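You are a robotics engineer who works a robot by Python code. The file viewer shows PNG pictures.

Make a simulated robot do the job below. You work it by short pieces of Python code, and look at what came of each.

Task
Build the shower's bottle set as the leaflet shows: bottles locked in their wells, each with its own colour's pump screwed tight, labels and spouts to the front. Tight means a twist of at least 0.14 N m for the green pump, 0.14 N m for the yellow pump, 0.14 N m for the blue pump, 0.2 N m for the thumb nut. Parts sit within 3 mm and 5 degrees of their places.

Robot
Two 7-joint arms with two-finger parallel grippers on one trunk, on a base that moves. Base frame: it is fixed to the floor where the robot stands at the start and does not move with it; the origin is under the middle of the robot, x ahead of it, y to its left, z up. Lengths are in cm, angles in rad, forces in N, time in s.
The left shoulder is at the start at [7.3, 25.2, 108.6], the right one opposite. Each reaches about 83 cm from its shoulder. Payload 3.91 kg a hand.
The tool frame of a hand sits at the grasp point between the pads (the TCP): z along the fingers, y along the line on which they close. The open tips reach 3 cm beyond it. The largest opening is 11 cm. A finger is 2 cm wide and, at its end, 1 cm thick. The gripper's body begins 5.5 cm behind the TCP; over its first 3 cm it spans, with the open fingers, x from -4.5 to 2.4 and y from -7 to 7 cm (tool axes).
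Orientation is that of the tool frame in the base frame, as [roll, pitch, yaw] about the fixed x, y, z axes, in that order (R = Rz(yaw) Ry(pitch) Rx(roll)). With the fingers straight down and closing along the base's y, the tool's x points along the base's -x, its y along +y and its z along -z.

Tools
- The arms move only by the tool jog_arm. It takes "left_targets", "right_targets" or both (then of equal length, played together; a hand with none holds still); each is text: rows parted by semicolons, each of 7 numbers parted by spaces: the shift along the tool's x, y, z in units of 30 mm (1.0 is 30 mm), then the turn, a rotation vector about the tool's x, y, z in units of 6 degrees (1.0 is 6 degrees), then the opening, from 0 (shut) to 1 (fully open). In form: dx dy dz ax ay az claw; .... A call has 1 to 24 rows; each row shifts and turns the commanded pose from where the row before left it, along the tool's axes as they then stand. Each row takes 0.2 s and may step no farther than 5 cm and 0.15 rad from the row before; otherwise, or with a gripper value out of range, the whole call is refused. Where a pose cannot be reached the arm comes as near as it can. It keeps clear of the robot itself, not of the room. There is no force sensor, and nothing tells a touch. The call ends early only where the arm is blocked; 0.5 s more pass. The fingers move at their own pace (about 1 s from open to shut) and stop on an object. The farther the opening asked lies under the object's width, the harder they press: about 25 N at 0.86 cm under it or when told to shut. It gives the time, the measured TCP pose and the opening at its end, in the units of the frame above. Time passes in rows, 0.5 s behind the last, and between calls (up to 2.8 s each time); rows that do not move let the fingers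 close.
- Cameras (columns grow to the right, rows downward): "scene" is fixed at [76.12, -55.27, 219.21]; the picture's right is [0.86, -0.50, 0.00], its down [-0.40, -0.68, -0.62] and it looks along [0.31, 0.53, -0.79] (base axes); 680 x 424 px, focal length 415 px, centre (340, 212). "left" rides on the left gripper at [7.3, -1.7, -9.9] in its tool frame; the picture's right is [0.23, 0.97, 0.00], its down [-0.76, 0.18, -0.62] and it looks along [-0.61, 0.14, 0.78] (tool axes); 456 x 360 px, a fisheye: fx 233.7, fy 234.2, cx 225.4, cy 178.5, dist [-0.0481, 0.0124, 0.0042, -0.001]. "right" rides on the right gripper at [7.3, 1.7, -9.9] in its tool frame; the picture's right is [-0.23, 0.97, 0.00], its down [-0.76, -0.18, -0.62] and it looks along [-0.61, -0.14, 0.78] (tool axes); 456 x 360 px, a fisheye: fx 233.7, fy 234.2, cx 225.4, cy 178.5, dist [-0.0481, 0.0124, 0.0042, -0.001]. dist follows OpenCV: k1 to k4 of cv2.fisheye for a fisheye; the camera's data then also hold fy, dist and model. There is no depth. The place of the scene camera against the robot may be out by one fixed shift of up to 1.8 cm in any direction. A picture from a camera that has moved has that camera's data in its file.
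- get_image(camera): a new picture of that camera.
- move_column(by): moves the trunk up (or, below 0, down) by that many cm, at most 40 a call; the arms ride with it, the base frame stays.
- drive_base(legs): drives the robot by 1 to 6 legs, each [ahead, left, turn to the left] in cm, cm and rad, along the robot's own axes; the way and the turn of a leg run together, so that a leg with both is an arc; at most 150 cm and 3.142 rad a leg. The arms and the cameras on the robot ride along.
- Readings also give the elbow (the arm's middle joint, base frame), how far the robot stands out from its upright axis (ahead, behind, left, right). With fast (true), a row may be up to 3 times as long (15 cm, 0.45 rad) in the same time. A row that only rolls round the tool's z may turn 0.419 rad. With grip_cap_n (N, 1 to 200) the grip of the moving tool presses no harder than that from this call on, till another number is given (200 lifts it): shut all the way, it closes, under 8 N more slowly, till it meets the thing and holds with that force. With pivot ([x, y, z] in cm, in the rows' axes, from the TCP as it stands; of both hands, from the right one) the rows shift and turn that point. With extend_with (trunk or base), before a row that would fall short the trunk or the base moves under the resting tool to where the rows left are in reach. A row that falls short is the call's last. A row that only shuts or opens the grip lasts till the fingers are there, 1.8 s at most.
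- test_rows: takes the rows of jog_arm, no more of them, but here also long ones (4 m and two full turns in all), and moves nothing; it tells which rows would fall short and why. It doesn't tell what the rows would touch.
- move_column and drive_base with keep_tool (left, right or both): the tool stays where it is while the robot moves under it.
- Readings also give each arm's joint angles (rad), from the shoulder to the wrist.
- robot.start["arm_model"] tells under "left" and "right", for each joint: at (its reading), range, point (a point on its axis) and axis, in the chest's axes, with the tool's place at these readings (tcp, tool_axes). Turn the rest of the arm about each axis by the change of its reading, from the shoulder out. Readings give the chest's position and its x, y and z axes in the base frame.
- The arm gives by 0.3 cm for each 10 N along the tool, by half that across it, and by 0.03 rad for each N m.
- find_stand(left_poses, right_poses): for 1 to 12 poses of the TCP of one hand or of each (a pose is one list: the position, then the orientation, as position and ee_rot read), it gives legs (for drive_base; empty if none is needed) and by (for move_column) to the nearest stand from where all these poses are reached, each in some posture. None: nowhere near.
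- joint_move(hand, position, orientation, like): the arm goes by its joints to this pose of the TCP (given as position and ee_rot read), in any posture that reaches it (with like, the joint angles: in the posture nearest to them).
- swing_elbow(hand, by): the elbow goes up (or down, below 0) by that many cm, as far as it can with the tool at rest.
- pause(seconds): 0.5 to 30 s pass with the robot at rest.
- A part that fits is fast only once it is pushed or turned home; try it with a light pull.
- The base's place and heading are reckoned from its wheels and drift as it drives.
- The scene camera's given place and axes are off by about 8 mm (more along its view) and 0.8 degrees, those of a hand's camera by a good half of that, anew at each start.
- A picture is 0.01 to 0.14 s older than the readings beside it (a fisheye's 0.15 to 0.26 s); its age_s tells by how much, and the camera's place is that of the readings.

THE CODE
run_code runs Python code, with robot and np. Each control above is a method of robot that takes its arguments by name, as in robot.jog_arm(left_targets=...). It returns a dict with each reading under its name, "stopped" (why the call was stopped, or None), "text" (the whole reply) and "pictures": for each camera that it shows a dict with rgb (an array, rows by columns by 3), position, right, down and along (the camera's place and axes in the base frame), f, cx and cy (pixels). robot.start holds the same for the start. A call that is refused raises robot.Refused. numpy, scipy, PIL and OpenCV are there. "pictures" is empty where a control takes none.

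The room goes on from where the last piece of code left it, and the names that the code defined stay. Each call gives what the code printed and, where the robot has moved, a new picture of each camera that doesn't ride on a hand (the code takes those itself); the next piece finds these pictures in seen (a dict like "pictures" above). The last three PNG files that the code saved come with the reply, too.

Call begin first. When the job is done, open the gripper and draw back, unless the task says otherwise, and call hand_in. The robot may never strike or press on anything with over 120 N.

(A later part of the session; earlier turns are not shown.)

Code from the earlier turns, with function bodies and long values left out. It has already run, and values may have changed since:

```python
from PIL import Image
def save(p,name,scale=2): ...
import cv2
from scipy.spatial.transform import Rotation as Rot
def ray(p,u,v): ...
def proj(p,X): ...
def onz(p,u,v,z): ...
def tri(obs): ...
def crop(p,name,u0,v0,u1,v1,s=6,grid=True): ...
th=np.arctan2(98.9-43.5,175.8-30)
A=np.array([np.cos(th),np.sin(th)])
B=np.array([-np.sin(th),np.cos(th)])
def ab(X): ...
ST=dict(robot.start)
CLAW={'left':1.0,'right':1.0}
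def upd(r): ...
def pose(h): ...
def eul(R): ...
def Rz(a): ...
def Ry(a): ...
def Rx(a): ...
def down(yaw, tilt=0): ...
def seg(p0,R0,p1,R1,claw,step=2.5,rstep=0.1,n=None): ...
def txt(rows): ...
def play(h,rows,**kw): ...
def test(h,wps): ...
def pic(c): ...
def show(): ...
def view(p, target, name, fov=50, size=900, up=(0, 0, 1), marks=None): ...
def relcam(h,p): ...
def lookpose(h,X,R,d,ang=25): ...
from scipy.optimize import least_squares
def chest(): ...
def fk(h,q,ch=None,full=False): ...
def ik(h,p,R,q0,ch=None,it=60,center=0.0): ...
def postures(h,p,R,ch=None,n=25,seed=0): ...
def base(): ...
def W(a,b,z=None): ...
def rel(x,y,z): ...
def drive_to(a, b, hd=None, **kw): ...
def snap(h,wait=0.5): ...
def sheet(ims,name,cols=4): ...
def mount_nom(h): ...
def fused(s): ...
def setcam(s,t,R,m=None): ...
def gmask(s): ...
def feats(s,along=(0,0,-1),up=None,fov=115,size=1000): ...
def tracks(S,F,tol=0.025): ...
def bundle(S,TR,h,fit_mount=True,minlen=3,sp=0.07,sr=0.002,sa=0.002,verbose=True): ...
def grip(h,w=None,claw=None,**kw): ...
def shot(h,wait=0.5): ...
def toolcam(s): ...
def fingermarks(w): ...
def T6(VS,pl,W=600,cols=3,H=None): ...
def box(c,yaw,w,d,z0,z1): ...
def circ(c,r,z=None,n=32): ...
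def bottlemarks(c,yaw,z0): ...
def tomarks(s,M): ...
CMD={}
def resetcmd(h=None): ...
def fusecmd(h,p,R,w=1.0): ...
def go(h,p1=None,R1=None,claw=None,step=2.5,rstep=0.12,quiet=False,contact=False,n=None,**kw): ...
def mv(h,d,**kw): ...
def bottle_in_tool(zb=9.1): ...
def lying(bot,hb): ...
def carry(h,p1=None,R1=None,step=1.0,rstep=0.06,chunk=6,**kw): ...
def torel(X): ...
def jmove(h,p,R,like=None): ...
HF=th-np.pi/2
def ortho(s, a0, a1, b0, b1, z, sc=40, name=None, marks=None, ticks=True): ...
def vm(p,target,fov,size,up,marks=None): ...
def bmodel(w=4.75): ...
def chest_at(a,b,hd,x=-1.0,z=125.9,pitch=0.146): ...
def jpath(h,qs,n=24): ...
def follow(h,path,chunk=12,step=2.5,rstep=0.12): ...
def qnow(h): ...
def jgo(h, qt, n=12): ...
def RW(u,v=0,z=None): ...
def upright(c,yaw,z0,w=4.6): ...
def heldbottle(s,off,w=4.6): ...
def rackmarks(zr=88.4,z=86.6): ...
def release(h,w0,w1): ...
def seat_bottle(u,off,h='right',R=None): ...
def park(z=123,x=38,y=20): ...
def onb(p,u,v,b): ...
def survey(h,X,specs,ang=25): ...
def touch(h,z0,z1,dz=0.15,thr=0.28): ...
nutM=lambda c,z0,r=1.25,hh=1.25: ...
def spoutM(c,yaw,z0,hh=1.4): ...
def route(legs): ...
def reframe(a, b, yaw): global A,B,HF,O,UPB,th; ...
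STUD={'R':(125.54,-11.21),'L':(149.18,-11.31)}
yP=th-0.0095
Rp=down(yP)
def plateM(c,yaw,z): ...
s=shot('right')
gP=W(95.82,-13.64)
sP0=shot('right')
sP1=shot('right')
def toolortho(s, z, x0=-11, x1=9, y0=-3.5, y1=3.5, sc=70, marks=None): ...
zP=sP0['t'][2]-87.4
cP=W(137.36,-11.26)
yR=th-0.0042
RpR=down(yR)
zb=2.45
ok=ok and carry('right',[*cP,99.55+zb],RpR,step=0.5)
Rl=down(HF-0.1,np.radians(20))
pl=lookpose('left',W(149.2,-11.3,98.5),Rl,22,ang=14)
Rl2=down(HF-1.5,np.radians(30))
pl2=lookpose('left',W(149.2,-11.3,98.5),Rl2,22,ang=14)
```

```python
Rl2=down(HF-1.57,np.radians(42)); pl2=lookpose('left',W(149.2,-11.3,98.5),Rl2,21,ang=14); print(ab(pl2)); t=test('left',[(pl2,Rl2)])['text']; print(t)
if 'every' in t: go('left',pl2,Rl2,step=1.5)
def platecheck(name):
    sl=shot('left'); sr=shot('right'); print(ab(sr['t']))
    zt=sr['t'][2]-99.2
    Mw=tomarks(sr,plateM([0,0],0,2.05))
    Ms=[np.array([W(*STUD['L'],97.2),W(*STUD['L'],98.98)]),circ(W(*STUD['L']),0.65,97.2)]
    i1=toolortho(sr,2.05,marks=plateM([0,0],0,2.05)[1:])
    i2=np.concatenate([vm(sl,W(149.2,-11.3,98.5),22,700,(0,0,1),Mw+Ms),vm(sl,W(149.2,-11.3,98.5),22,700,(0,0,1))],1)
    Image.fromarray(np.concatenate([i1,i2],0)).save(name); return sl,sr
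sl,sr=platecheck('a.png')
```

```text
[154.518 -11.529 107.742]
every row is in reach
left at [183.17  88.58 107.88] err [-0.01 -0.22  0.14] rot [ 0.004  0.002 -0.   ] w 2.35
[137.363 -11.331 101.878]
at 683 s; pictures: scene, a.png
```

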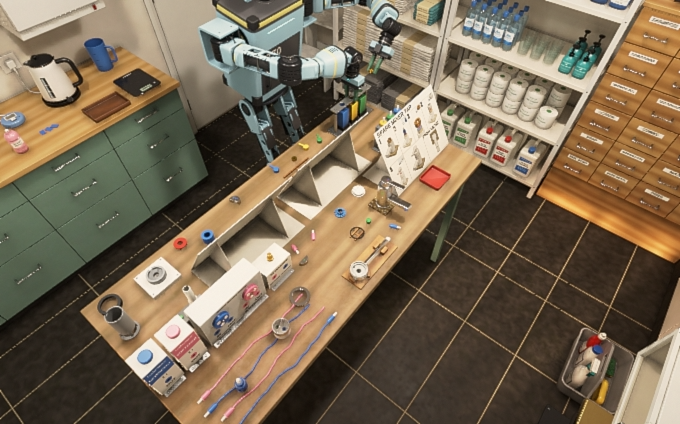

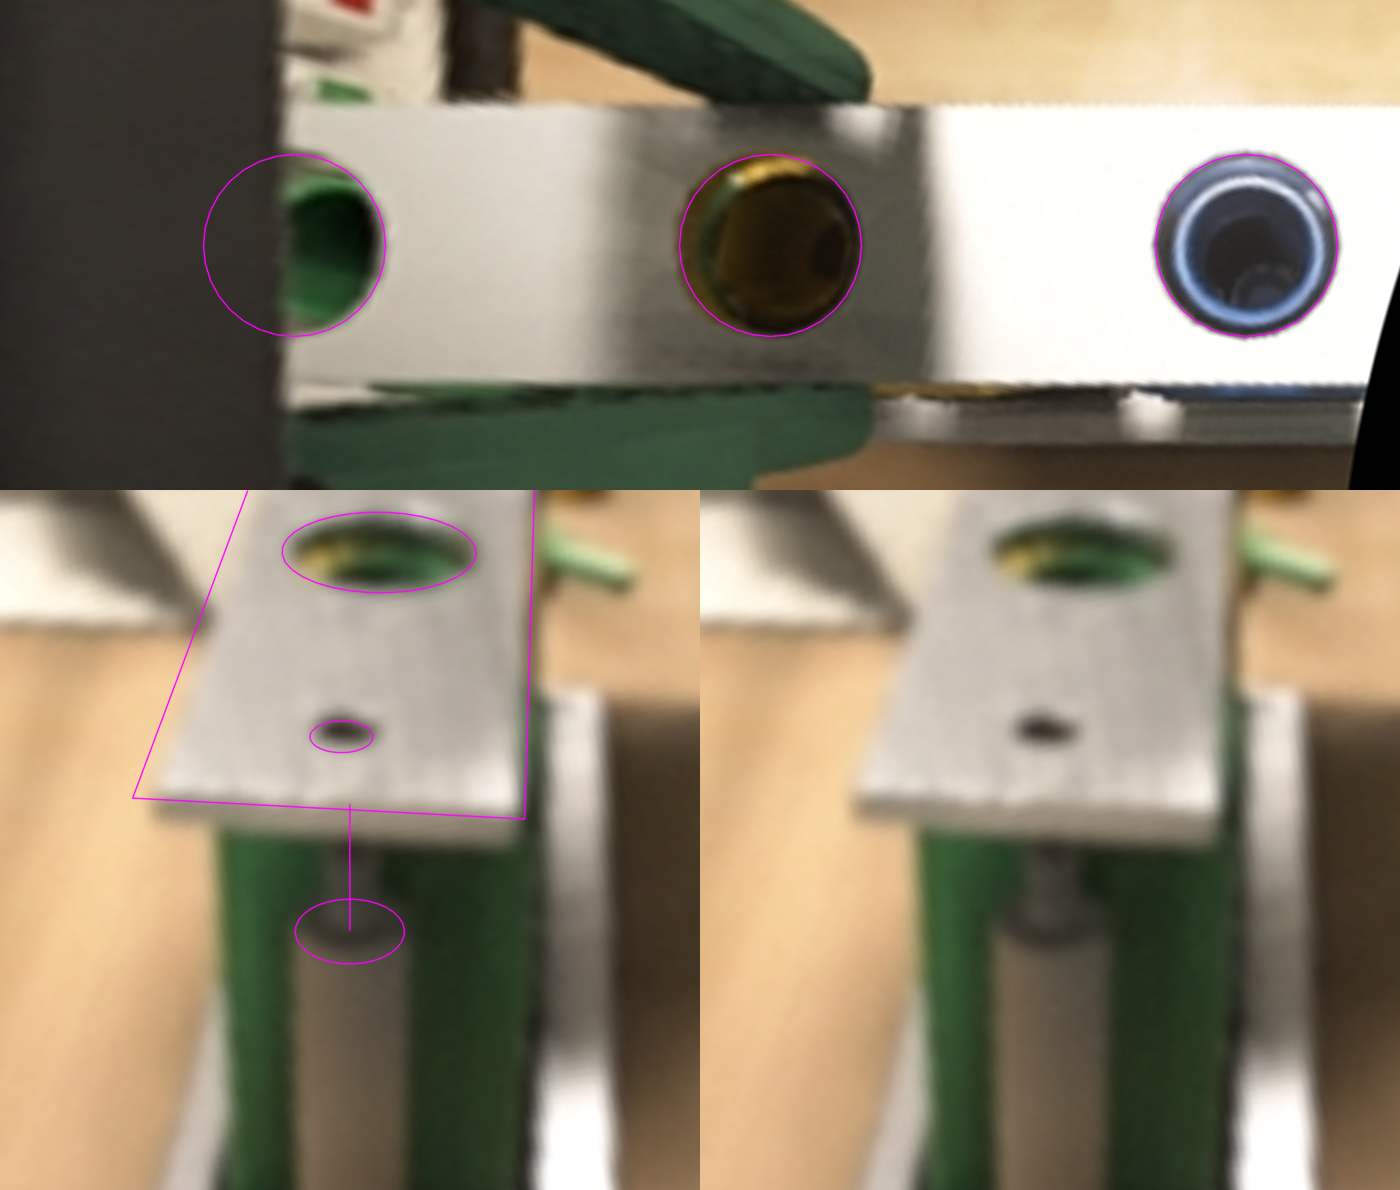

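```python
def descend(h,z1,dz=0.25,thr=0.25):
    p=CMD[h][0].copy(); out=[]
    while p[2]>z1+1e-6:
        p[2]=max(z1,p[2]-dz); go(h,p,contact=True,quiet=True,step=0.5); pm,Rm=pose(h); e=pm-p
        out.append([round(p[2],2),round(e[2],2),round(float(np.linalg.norm(Rot.from_matrix(Rm@CMD[h][1].T).as_rotvec())),3)])
        if e[2]>thr+0.1 or (len(out)>1 and e[2]>thr and out[-2][1]>thr-0.2): break
    print(np.array(out).tolist()); return out
go('right',CMD['right'][0]+np.r_[0.05*B,0],down(yR+0.002),contact=True)
descend('right',100.9)
sl,sr=platecheck('a.png')
```

```text
right at [166.59  84.69 101.96] err [ 0.09 -0.11 -0.03] rot [-0.001 -0.002 -0.003] w 3.94
[[101.74, -0.08, 0.006], [101.49, -0.04, 0.004], [101.24, -0.13, 0.006], [100.99, -0.14, 0.006], [100.9, -0.05, 0.006]]
[137.29  -11.338 100.86 ]
at 686 s; pictures: scene, a.png
```

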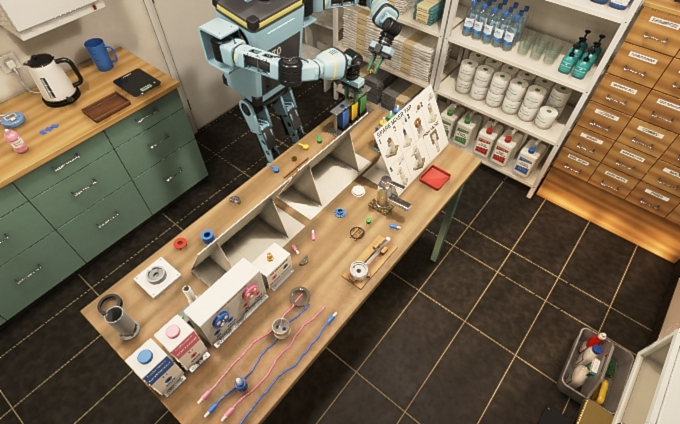

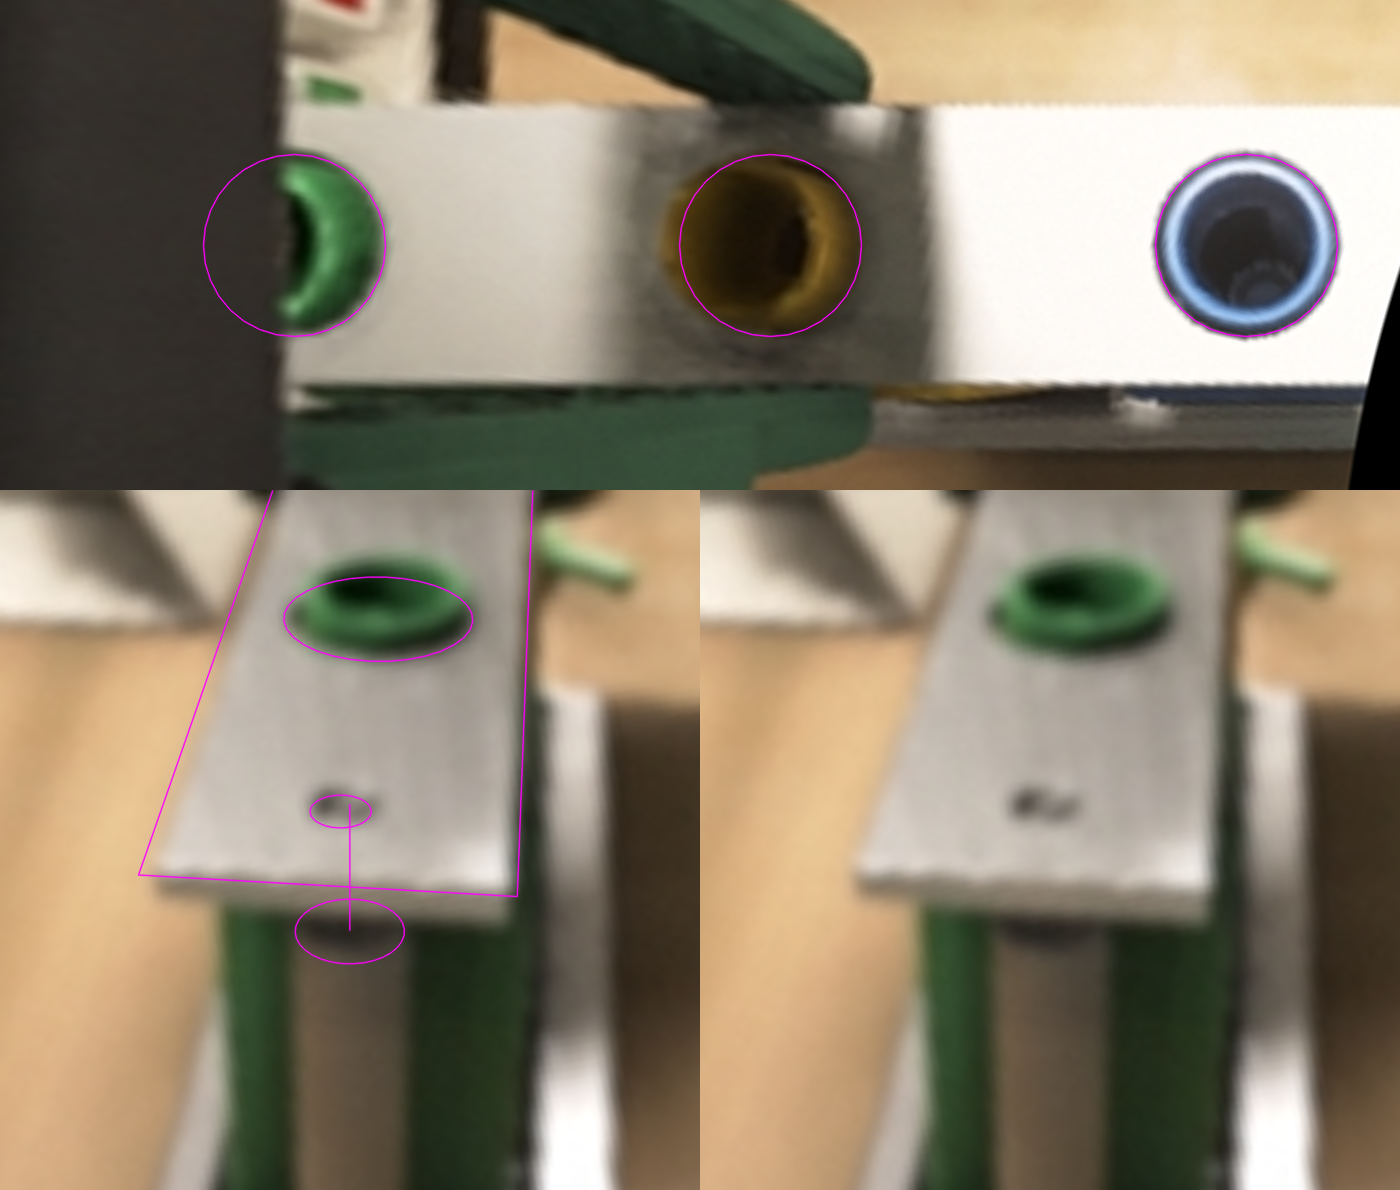

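```python
o=descend('right',99.45,0.2,0.2)
sl,sr=platecheck('a.png')
```

```text
[[100.7, -0.14, 0.006], [100.5, -0.04, 0.006], [100.3, -0.12, 0.006], [100.1, -0.03, 0.004], [99.9, 0.17, 0.004], [99.7, 0.36, 0.006]]
[137.267 -11.331 100.044]
at 690 s; pictures: scene, a.png
```

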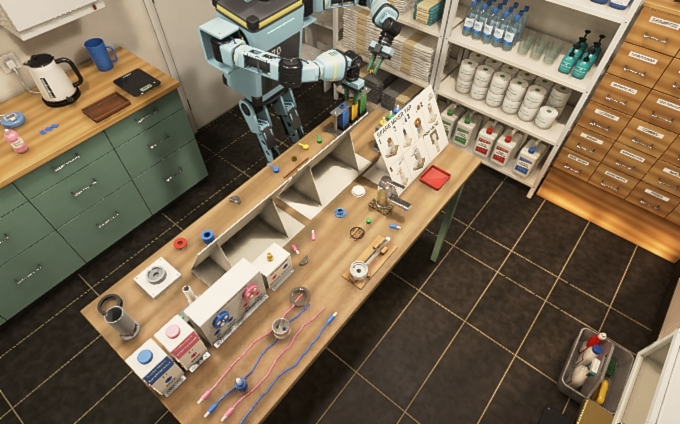

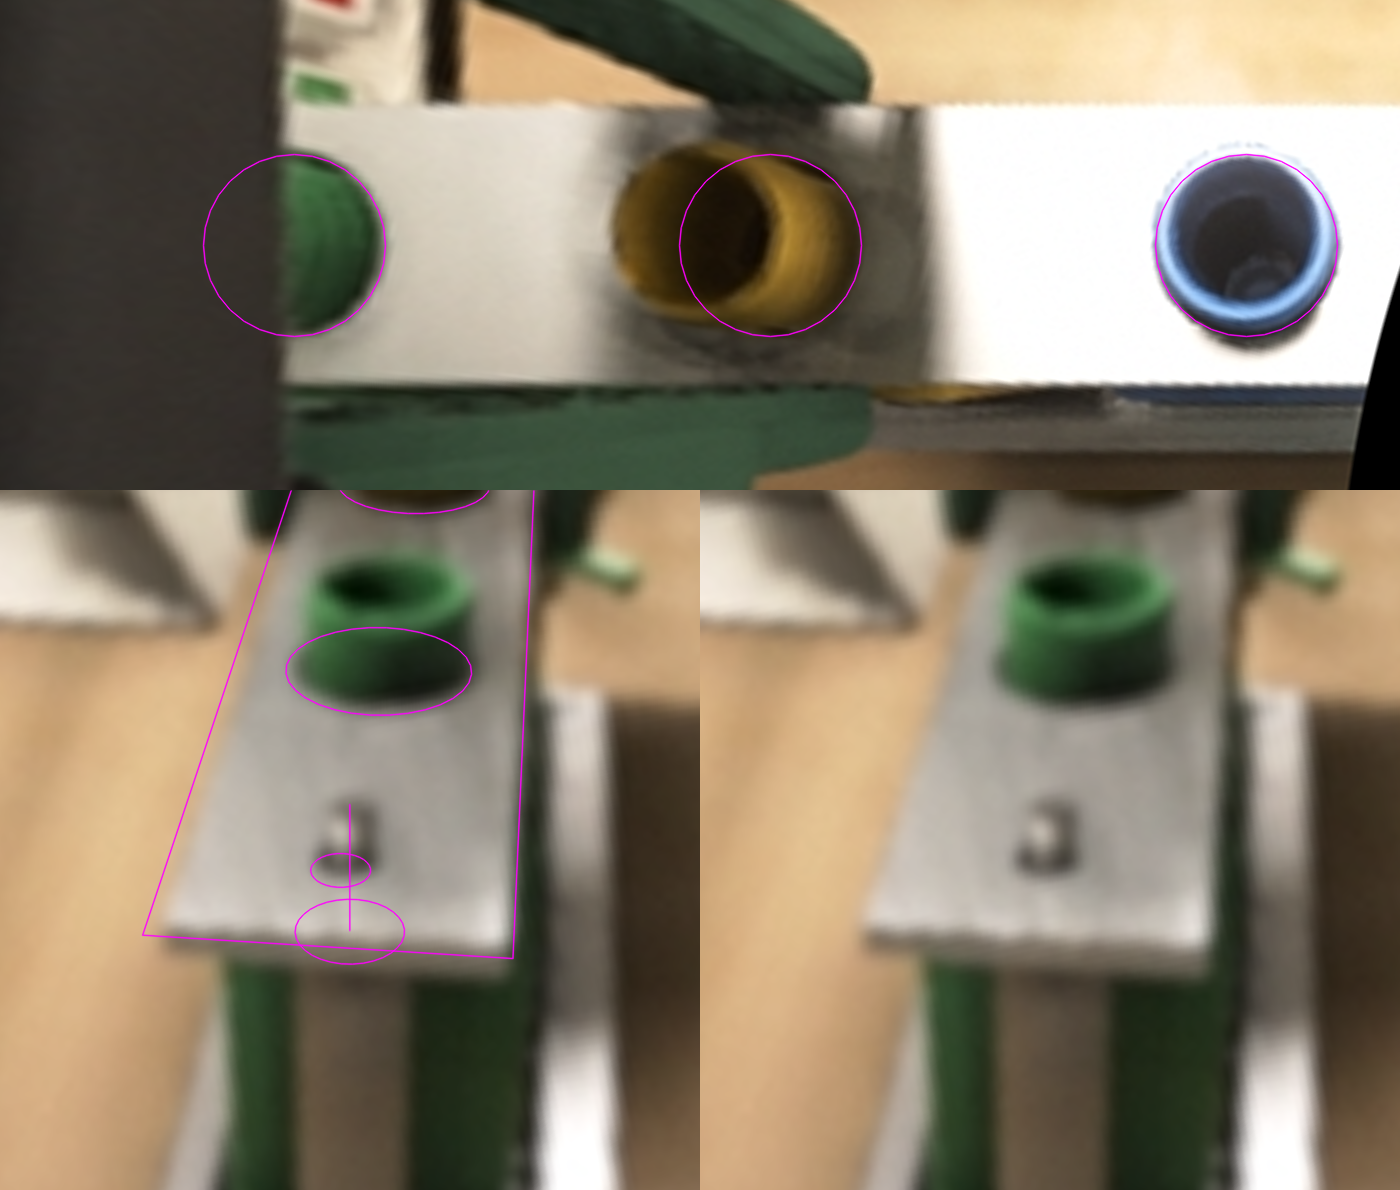

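```python
mv('right',[0,0,0.35],contact=True,quiet=True)
release('right',3.95,5.5)
sl2=shot('left')
mv('right',[0,0,8],step=1.2)
Rr=down(HF+0.35,np.radians(38)); pr=lookpose('right',W(135,-11.3,97),Rr,24,ang=34); print(ab(pr))
t=test('right',[(pr+[0,0,9],Rr),(pr,Rr)])['text']; print(t)
if 'every' in t:
    go('right',pr+[0,0,9],Rr,claw=1); go('right',pr,Rr)
sr=shot('right')
def platecam(): return plateM(W(137.36,-11.26),th-0.0042,97.6)
Image.fromarray(np.concatenate([vm(sl2,W(149.2,-11.3,98.5),22,600,(0,0,1),platecam()),vm(sr,W(137,-11.3,97),70,(1200,600),(0,0,1))],1)).save('a.png')
```

```text
right at [166.56  84.78 107.9 ] err [ 0.06 -0.02 -0.15] rot [-0.003 -0.001 -0.005] w 5.48
[131.232  -1.048 101.091]
every row is in reach
right at [157.88  93.06 110.06] err [-0.13 -0.05 -0.03] rot [-0.001  0.001  0.002] w 10.98
right at [158.08  93.21 101.07] err [ 0.07  0.1  -0.02] rot [-0.002 -0.001 -0.001] w 10.98
at 699 s; pictures: scene, a.png
```

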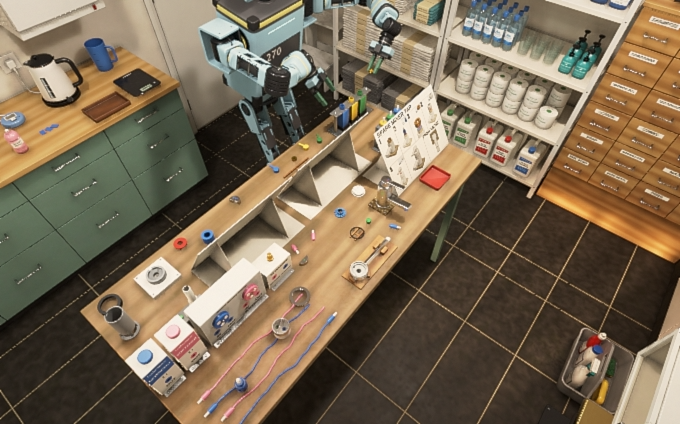

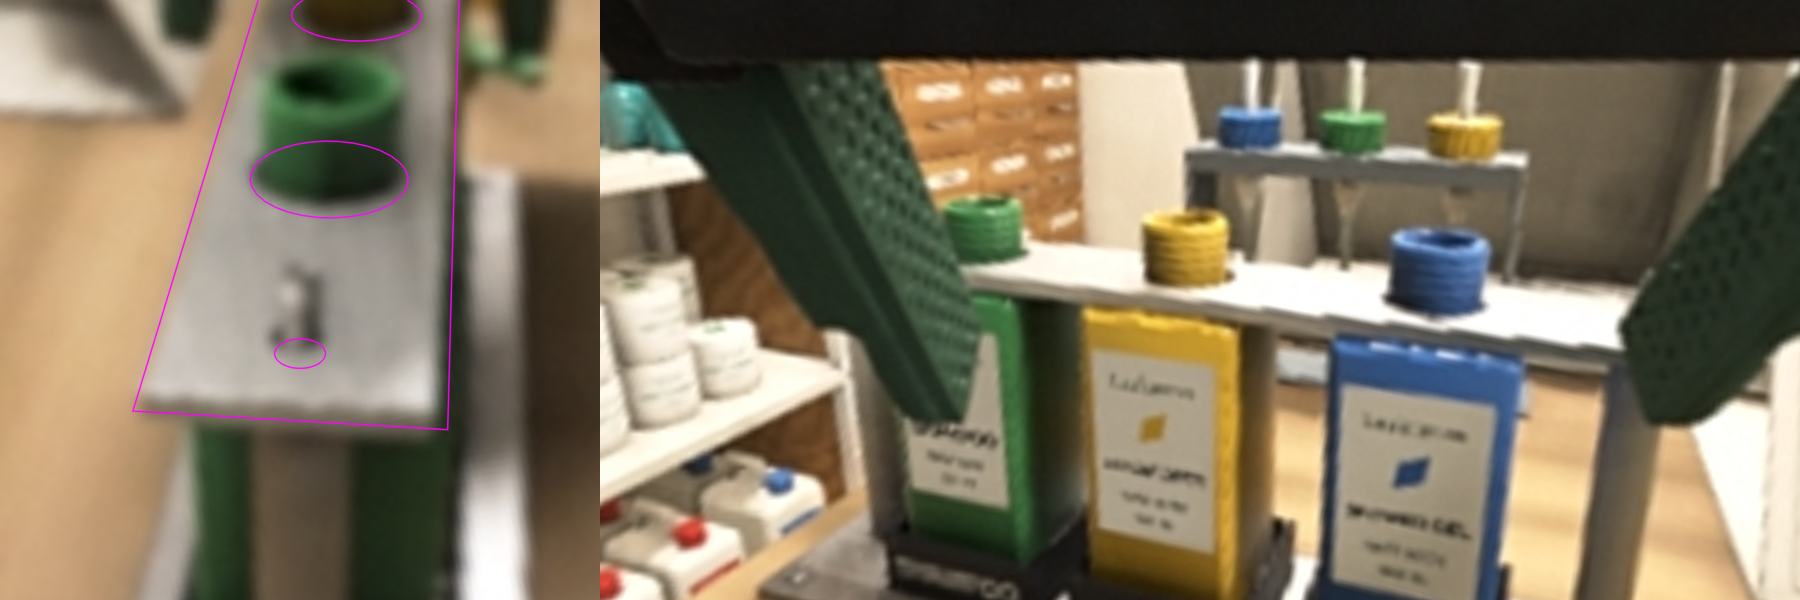

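```python
sN=shot('left'); c=toolcam(sN); Vn=view(c,[0,0,2.5],None,22,600,up=(-1,0,0))
yv=HF+0.45
Rr=down(yv,np.radians(42)); XL=W(*STUD['L'],99.0); pr=lookpose('right',XL,Rr,27,ang=35); print(ab(pr))
Rn=down(yv-np.pi/2)
print(test('left',[(W(*STUD['L'],107),Rn),(W(*STUD['L'],101),Rn)])['text'])
carry('left',W(*STUD['L'],107),Rn,step=1.5,rstep=0.1)
t=test('right',[(pr,Rr)])['text']; print(t)
if 'every' in t: go('right',pr,Rr,step=1.5)
carry('left',W(*STUD['L'],102.9),Rn,step=0.7)
sl=shot('left'); sr=shot('right'); print(ab(sl['t']))
def nut_t(x=0,y=0,zt=1.9,zb=3.05,r=1.2): return [circ([x,y],r,zt),circ([x,y],r,zb),np.array([[x,y,zt],[x,y,zb]])]
def studM(k,z0=97.7): return [np.array([W(*STUD[k],z0),W(*STUD[k],98.98)]),circ(W(*STUD[k]),0.25,98.98)]
sheet([vm(c,[0,0,2.5],22,600,(-1,0,0),nut_t()),vm(sl,XL+[0,0,0.5],26,600,(0,0,1),tomarks(sl,nut_t())+studM('L')),vm(sr,XL+[0,0,0.5],14,600,(0,0,1),tomarks(sl,nut_t())+studM('L'))],'a.png',3)
```

```text
[143.173   1.552 102.586]
every row is in reach
left at [177.77  87.56 107.01] err [-0.19 -0.11  0.01] rot [-0.001 -0.004 -0.001] w 2.35
every row is in reach
right at [168.84  98.44 102.58] err [-0.08 -0.18 -0.01] rot [ 0.002  0.001 -0.007] w 10.98
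left at [177.98  87.73 102.89] err [ 0.02  0.06 -0.01] rot [0.005 0.006 0.001] w 2.35
[149.18  -11.257 102.872]
at 707 s; pictures: scene, a.png
```

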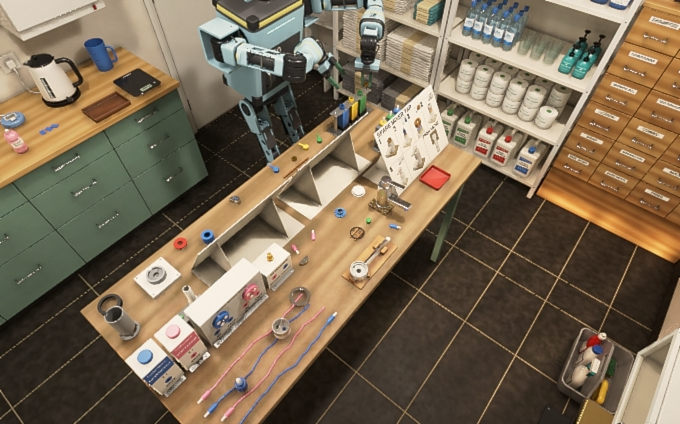

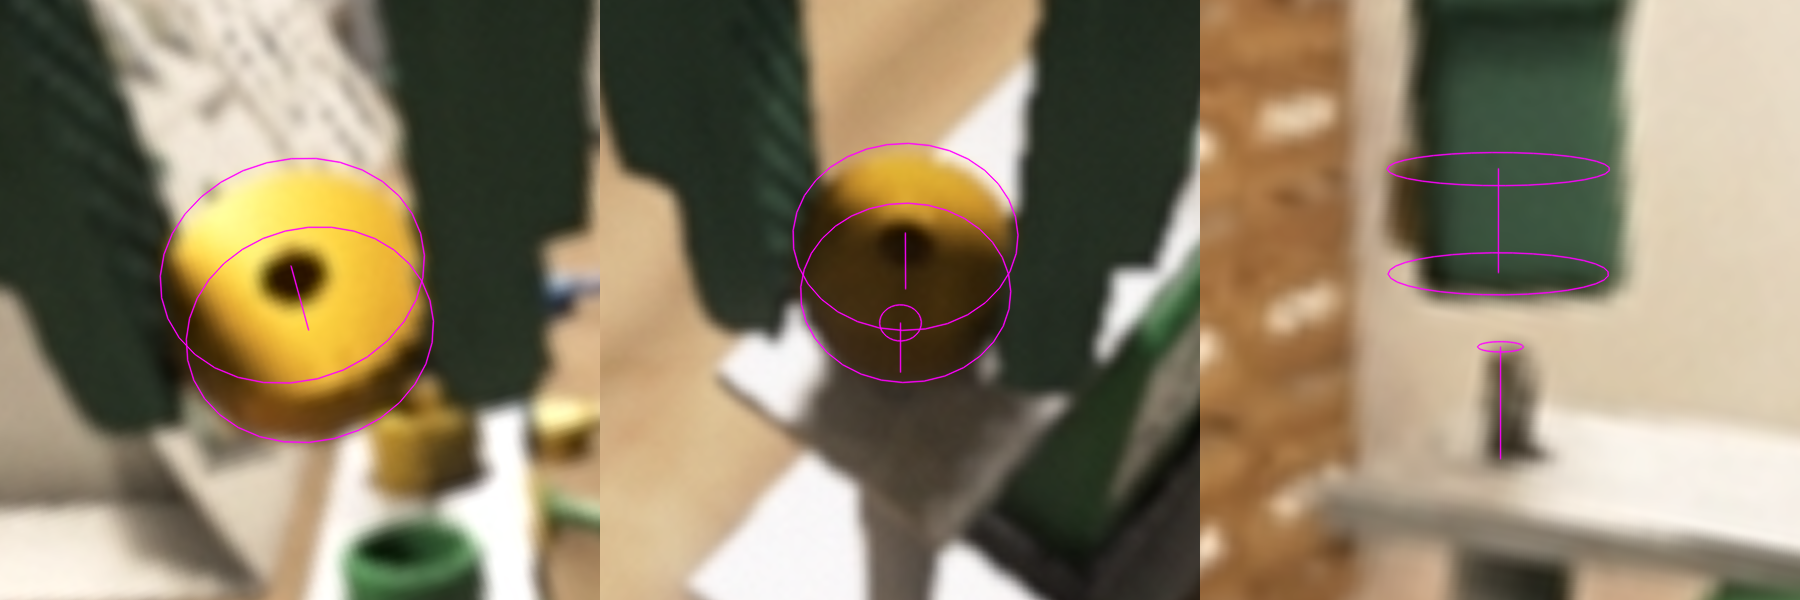

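```python
nt=np.array([0.1,0,0]); ax=W(*STUD['L'])
def axpose(ax,z,yaw,nt): R=down(yaw); return np.r_[ax,z]-R@nt,R
yaw=yv-np.pi/2
go('left',*axpose(ax,102.4,yaw,nt),step=0.3)
s1=shot('right')
o=descend('left',100.9,0.12,0.2)
sl=shot('left'); s2=shot('right'); print(ab(sl['t']))
sheet([vm(s1,XL+[0,0,0.5],14,600,(0,0,1)),vm(s2,XL+[0,0,0.5],14,600,(0,0,1)),vm(toolcam(sl),[0,0,2.5],22,600,(-1,0,0),nut_t())],'a.png',3)
```

```text
left at [177.9   87.74 102.43] err [0.02 0.13 0.03] rot [ 0.005  0.004 -0.   ] w 2.35
[[102.29, 0.05, 0.005], [102.17, -0.01, 0.005], [102.05, 0.03, 0.005], [101.93, 0.1, 0.005], [101.81, 0.02, 0.005], [101.69, 0.13, 0.005], [101.57, 0.1, 0.005], [101.45, -0.03, 0.005], [101.33, -0.06, 0.003], [101.21, 0.06, 0.003], [101.09, 0.18, 0.001], [100.97, 0.3, 0.001]]
[149.146 -11.344 101.262]
at 715 s; pictures: scene, a.png
```

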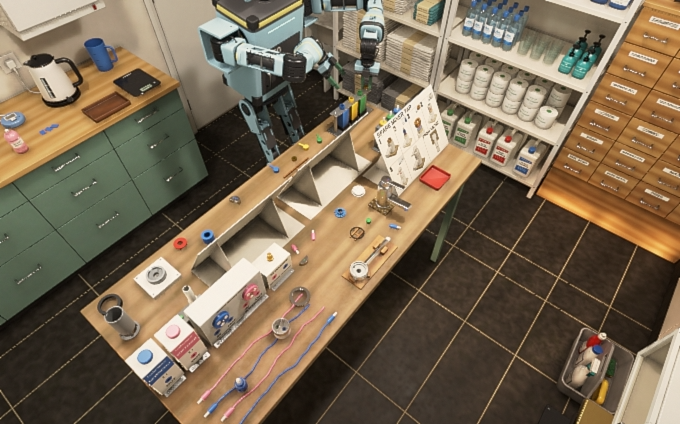

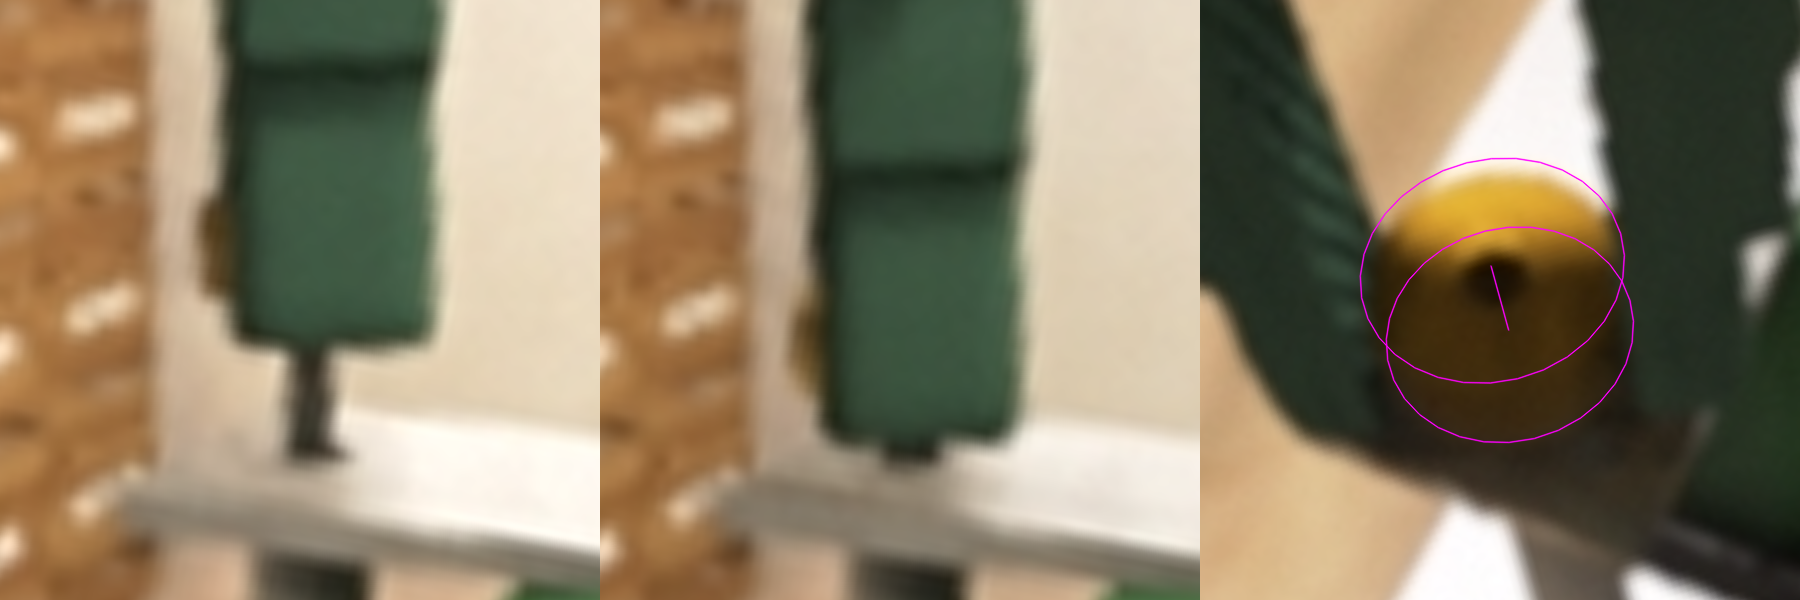

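```python
YAW={}
def turn(h,ax,nt,dyaw,z1=None,rstep=0.14,claw=None,quiet=False,**kw):
    # turn the tool about the vertical axis ax (tool point nt stays on it), z going linearly to z1
    p,R,v=CMD[h]; z0=p[2]; z1=z0 if z1 is None else z1; y0=YAW[h]
    n=int(max(1,np.ceil(abs(dyaw)/rstep))); rows=[]; cl=CLAW[h] if claw is None else claw
    for i in range(1,n+1):
        p1,R1=axpose(ax,z0+(z1-z0)*i/n,y0+dyaw*i/n,nt); rows+=seg(p,R,p1,R1,cl,n=1); p,R=p1,R1
    r=play(h,rows,**kw); YAW[h]=y0+dyaw; CMD[h]=[p,R,v+0.03]
    pm,Rm=pose(h); e=pm-p; er=Rot.from_matrix(Rm@R.T).as_rotvec()
    if not quiet: print(h,'yaw %.2f'%(YAW[h]-HF),'z cmd %.2f meas %.2f'%(p[2],pm[2]),'err',e[:2].round(2),'rot',er.round(3),'w',ST[h+'_grip_width'],'j7',ST[h+'_joint angles'][6])
    if r['stopped'] or np.linalg.norm(e)>0.8 or np.linalg.norm(er)>0.05: print('!!',r['text'].split('\n')[-1]); return False
    return True
YAW['left']=yaw; print([l for l in ST['text'].split('\n') if 'allow' in l],ST['left_joint angles'])
go('left',*axpose(ax,101.05,yaw,nt),contact=True)
a0=shot('right'); l0=shot('left')
turn('left',ax,nt,-np.pi/2); a1=shot('right'); l1=shot('left')
turn('left',ax,nt,-np.pi/2+0.15); a2=shot('right'); l2=shot('left')
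print([s['t'][2].round(2) for s in (l0,l1,l2)])
def fixedview(s,ref,X,fov,size,marks=None):
    s=dict(s); s.update({k:ref[k] for k in('position','right','down','along')}); return vm(s,X,fov,size,(0,0,1),marks)
sheet([fixedview(s,a0,XL,12,600) for s in (a0,a1,a2)],'a.png',3)
```

```text
[] [1.838, 0.754, -1.866, 1.862, 1.588, -1.335, -0.035]
left at [177.93  87.61 101.27] err [0.05 0.   0.22] rot [ 0.001  0.001 -0.   ] w 2.34
left yaw -2.69 z cmd 101.05 meas 101.44 err [ 0.03 -0.13] rot [-0.006 -0.004  0.003] w 2.34 j7 -1.593
left yaw -4.11 z cmd 101.05 meas 101.40 err [-0.05 -0.13] rot [-0.006  0.001  0.01 ] w 2.34 j7 -3.011
[np.float64(101.26), np.float64(101.33), np.float64(101.27)]
at 723 s; pictures: scene, a.png
```

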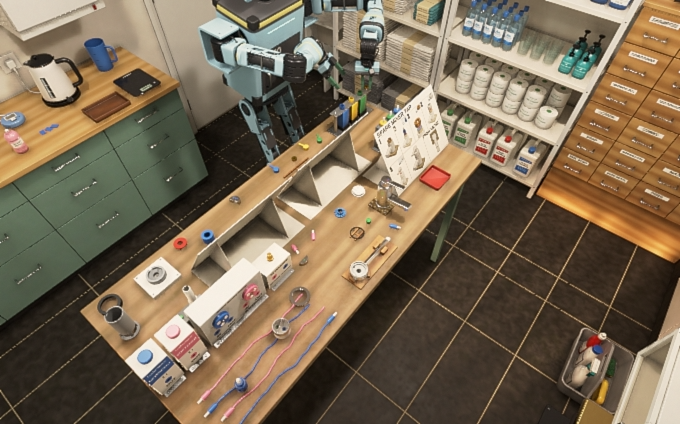

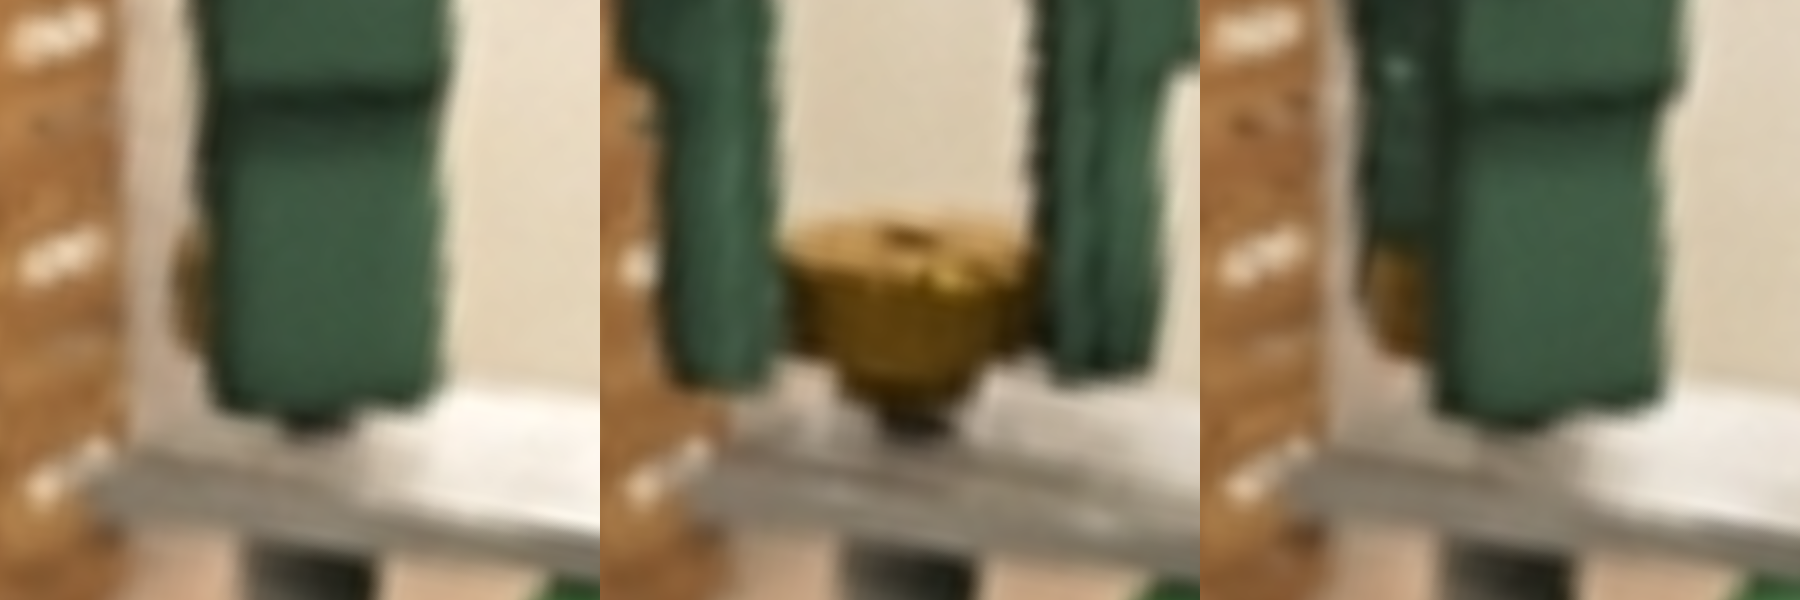

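```python
def openback(h,ax,nt,w,yaw_to,zup,snap_at=None,cam=None):
    # take off the push, open, swing back
    p=CMD[h][0].copy(); p[2]=zup; go(h,p,contact=True,quiet=True)
    play(h,[[0,0,0,0,0,0,w/11]]); im=None
    if snap_at is not None:
        turn(h,ax,nt,snap_at-YAW[h],quiet=True); im=shot(cam)
    turn(h,ax,nt,yaw_to-YAW[h],quiet=True)
    return im
n0=openback('left',ax,nt,3.6,HF+1.75,101.35,yv,'right'); print(ST['left_joint angles'],ST['left_grip_width'])
grip('left',claw=0,grip_cap_n=12)
go('left',*axpose(ax,101.25,YAW['left'],nt),contact=True)
for k in range(2): turn('left',ax,nt,-2.85,z1=CMD['left'][0][2]-0.07)
n1=openback('left',ax,nt,3.6,yv,101.25,yv,'right')
sheet([fixedview(s,a0,XL-[0,0,0.5],10,600) for s in (a1,n0,n1)],'a.png',3)
```

```text
[1.84, 0.759, -1.864, 1.864, 1.59, -1.339, 2.847] 3.56
left width 2.39
left at [178.08  87.65 101.4 ] err [ 0.03 -0.06  0.15] rot [0.001 0.005 0.01 ] w 2.38
left yaw -1.10 z cmd 101.18 meas 101.34 err [0.07 0.04] rot [-0.002  0.001  0.009] w 2.38 j7 -0.002
left yaw -3.95 z cmd 101.11 meas 101.37 err [ 0.07 -0.09] rot [0.002 0.001 0.001] w 2.38 j7 -2.859
at 756 s; pictures: scene, a.png
```

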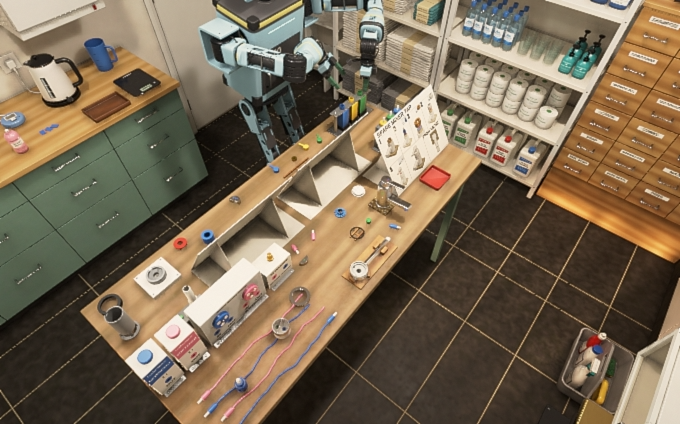

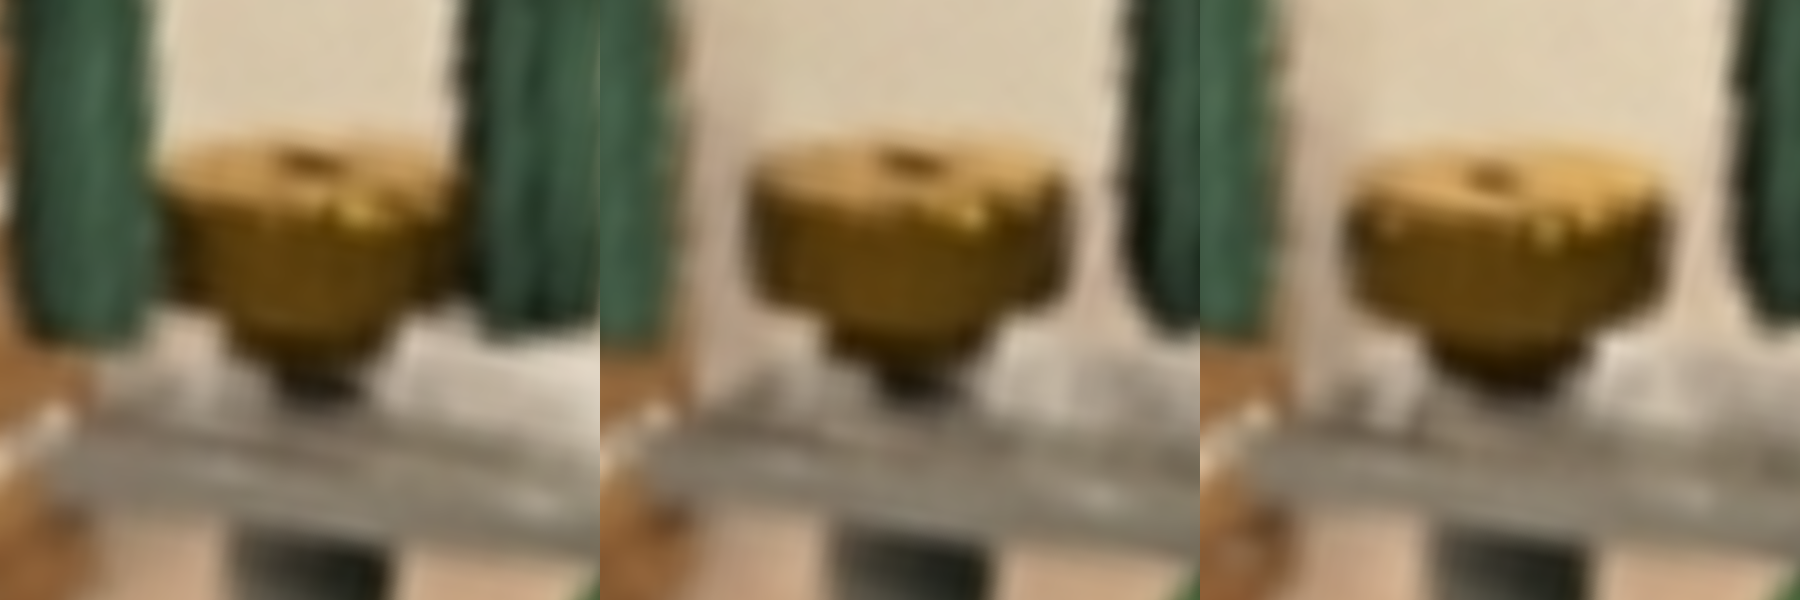

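```python
def bearings(s,uv):
    c=dict(s); c.update(position=np.zeros(3),right=np.array([1.,0,0]),down=np.array([0,1.,0]),along=np.array([0,0,1.]))
    return np.array([ray(c,u,v)[1] for u,v in uv])
def spring(s1,s2,verbose=True):
    # turn of the tool (about base axes) from picture s1 to s2, from the room's image motion
    h=s1['hand']; m=gmask(s1).copy()
    cv2.fillPoly(m,[np.array([(130,120),(330,120),(400,260),(60,260)],np.int32)],0)
    g=[cv2.GaussianBlur(cv2.cvtColor(s['rgb'],cv2.COLOR_RGB2GRAY),(0,0),0.9).astype(np.float32) for s in (s1,s2)]
    mm=m>0; g[1]=(g[1]-g[1][mm].mean())*g[0][mm].std()/g[1][mm].std()+g[0][mm].mean(); g=[np.clip(x,0,255).astype(np.uint8) for x in g]
    p0=cv2.goodFeaturesToTrack(g[0],250,0.01,6,mask=cv2.erode(m,np.ones((11,11),np.uint8)),blockSize=7)
    p1,st,_=cv2.calcOpticalFlowPyrLK(g[0],g[1],p0,None,winSize=(15,15),maxLevel=2,criteria=(3,50,0.001))
    ok=st[:,0]>0; M=np.stack([s1['right'],s1['down'],s1['along']],1)
    d0=bearings(s1,p0[ok,0])@M.T; d1=bearings(s1,p1[ok,0])@M.T
    o=s1['position']; rng=[]
    for d in d0:
        X=o+d*(88-o[2])/min(d[2],-0.05); a_,b_,_=ab(X)
        rng.append(np.linalg.norm(X-o) if (0<a_<154 and -73<b_<-1) else min(200,o[2]/max(-d[2],0.3)))
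    rng=np.array(rng); lever=o-s1['t']
    def res(x):
        Rr=Rot.from_rotvec(x[:3]).as_matrix(); v=d0*rng[:,None]-(Rr@lever-lever+x[3:]); v=v/np.linalg.norm(v,axis=1)[:,None]
        return np.r_[((v@Rr-d1)/0.0005).ravel(),x[3:]/0.15]
    sol=least_squares(res,np.zeros(6),loss='soft_l1',x_scale=[.001]*3+[.05]*3); x=sol.x
    if verbose: print('spring: rot',(x[:3]*1000).round(1),'mrad, shift',x[3:].round(2),'n',ok.sum(),'=> twist %.2f N m'%(-x[2]/0.03))
    return x
def stroke(h,ax,nt,y0,dy,zgrip,dz,cap,wopen,snap_at=None,cam=None,push=0.08):
    if abs(YAW[h]-y0)>1e-3 or abs(CMD[h][0][2]-zgrip)>1e-3: turn(h,ax,nt,y0-YAW[h],z1=zgrip,quiet=True)
    grip(h,claw=0,grip_cap_n=cap)
    n=int(np.ceil(abs(dy)/3.0))
    for k in range(n):
        if not turn(h,ax,nt,dy/n,z1=zgrip-push-dz*(k+1)/n): break
    s1=shot(h,1.0); q1=ST[h+'_joint angles']
    play(h,[[0,0,0,0,0,0,wopen/11]]); s2=shot(h,1.0); x=spring(s1,s2); print('dq',(np.array(ST[h+'_joint angles'])-q1).round(3))
    im=None
    if snap_at is not None:
        turn(h,ax,nt,snap_at-YAW[h],z1=zgrip,quiet=True); im=shot(cam)
    return x,im,s1,s2
x,n2,s1,s2=stroke('left',ax,nt,HF+1.75,-5.7,101.25,0.11,12,3.6,yv,'right')
x,n3,s1,s2=stroke('left',ax,nt,HF+1.75,-5.7,101.15,0.11,12,3.6,yv,'right')
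sheet([fixedview(s,a0,XL-[0,0,0.5],10,600) for s in (n1,n2,n3)],'a.png',3)
```

```text
left width 2.47
left yaw -1.10 z cmd 101.11 meas 101.31 err [ 0.17 -0.04] rot [-0.009  0.     0.011] w 2.47 j7 0.007
left yaw -3.95 z cmd 101.06 meas 101.28 err [ 0.02 -0.03] rot [-0.002 -0.008  0.006] w 2.42 j7 -2.847
spring: rot [4.3 7.1 0.7] mrad, shift [-0.12 -0.05 -0.  ] n 160 => twist -0.02 N m
dq [-0.003 -0.003  0.004 -0.007  0.009  0.    -0.007]
left width 2.44
left yaw -1.10 z cmd 101.02 meas 101.32 err [0.04 0.05] rot [ 0.003 -0.007  0.006] w 2.42 j7 -0.002
left yaw -3.95 z cmd 100.96 meas 101.22 err [-0.09 -0.14] rot [-0.006  0.002  0.004] w 2.42 j7 -2.852
spring: rot [ 5.7 -5.   0.6] mrad, shift [-0.04  0.12 -0.04] n 164 => twist -0.02 N m
dq [ 0.    -0.005 -0.001 -0.002  0.002 -0.007  0.   ]
at 802 s; pictures: scene, a.png
```

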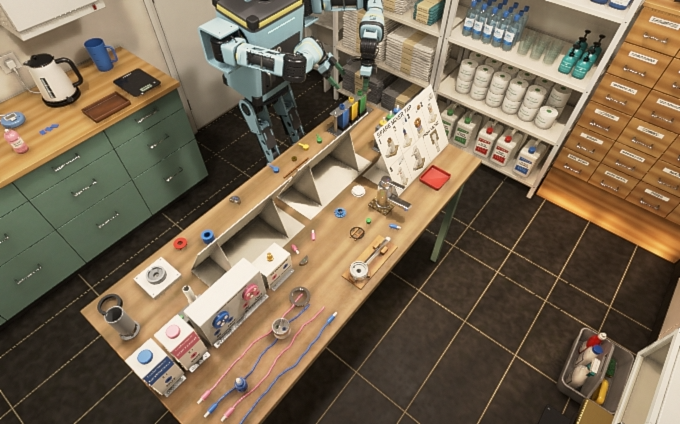

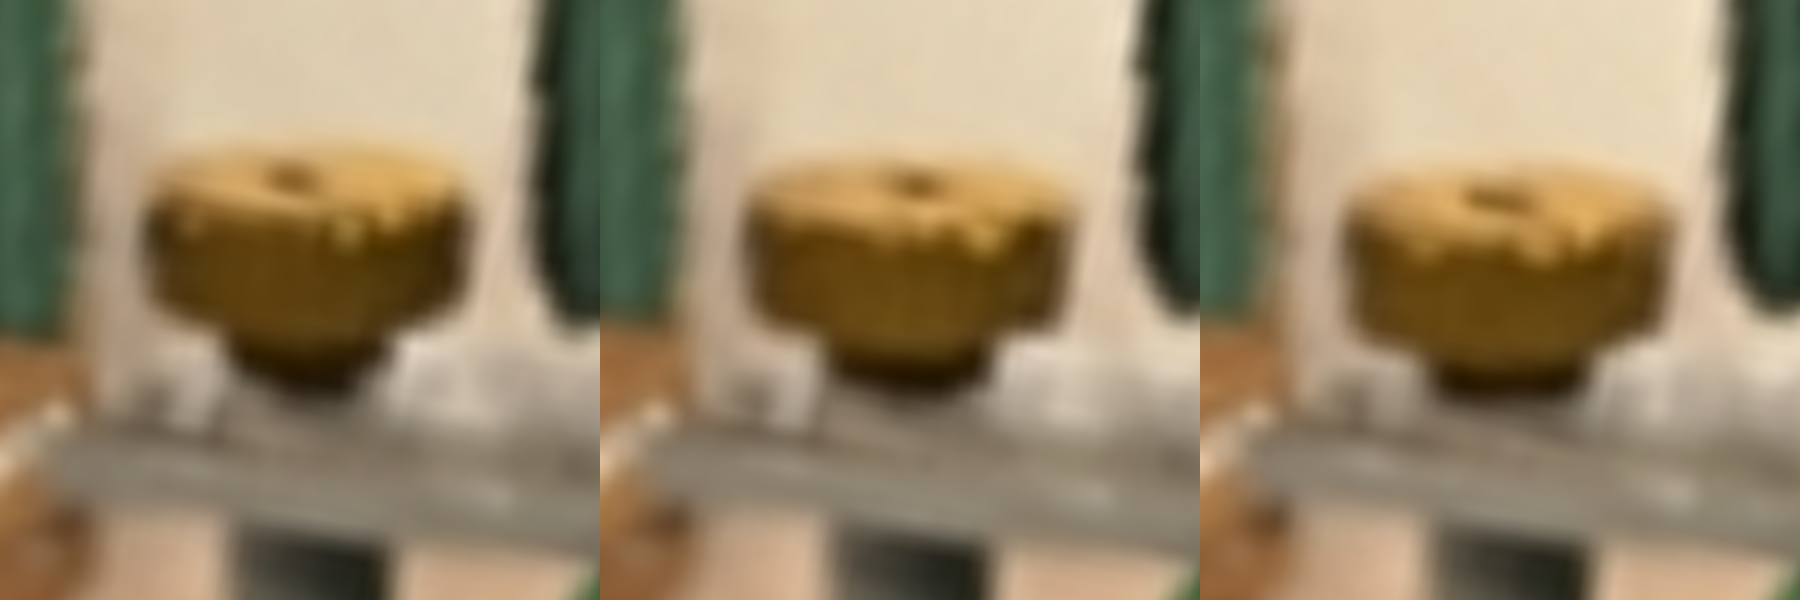

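```python
def recentre(h,n=4,amp=0.3):
    # with the hand free: average several fresh readings to correct the estimate of the commanded pose
    E=[];ER=[]; p0=CMD[h][0].copy(); R0=CMD[h][1].copy()
    for i in range(n):
        go(h,p0+[0,0,amp*((i+1)%2)],contact=True,quiet=True); s=shot(h,0); E.append(s['t']-CMD[h][0]); ER.append(Rot.from_matrix(s['Rt']@R0.T).as_rotvec())
    e=np.mean(E,0); er=np.mean(ER,0); print('offset',e.round(2),'sd',np.std(E,0).round(2),'rot',er.round(4))
    CMD[h][0]=CMD[h][0]+e; CMD[h][1]=Rot.from_rotvec(er).as_matrix()@R0; CMD[h][2]=0.3
    go(h,p0,R0,contact=True,quiet=True)
recentre('left'); recentre('left')
print(ST['text'])
```

```text
offset [-0.04  0.13  0.25] sd [0.07 0.04 0.05] rot [-0.    -0.003  0.003]
offset [-0.01  0.02  0.01] sd [0.06 0.04 0.03] rot [ 0.    -0.003  0.003]
time: 807.3
left_position: [178.1, 87.56, 101.2]
left_ee_rot: [3.14, -0.004, 2.276]
left_grip_width: 3.63
left_joint angles: [1.836, 0.752, -1.869, 1.855, 1.592, -1.335, 1.534]
left_elbow: [198.1, 109.9, 127.3]
right_position: [168.91, 98.49, 102.47]
right_ee_rot: [3.139, 0.73, 2.268]
right_grip_width: 10.98
right_joint angles: [1.726, -0.162, -1.841, 1.991, 0.735, -1.491, 1.854]
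right_elbow: [138.98, 87.81, 124.54]
left joints allow a turn about the tool's z of: [4.538, -1.396]
trunk travel left (down, up): [-50.6, 0.8]
robot x, y, heading: [146.81, 124.33, -1.314]
stands out: [48.6, 28.0, 53.1, 31.5]
chest position: [146.53, 125.26, 125.73]
chest axes: [[0.2545, -0.9545, -0.1554], [0.9662, 0.2576, 0.0], [0.04, -0.1502, 0.9878]]
at 807 s; pictures: scene
```

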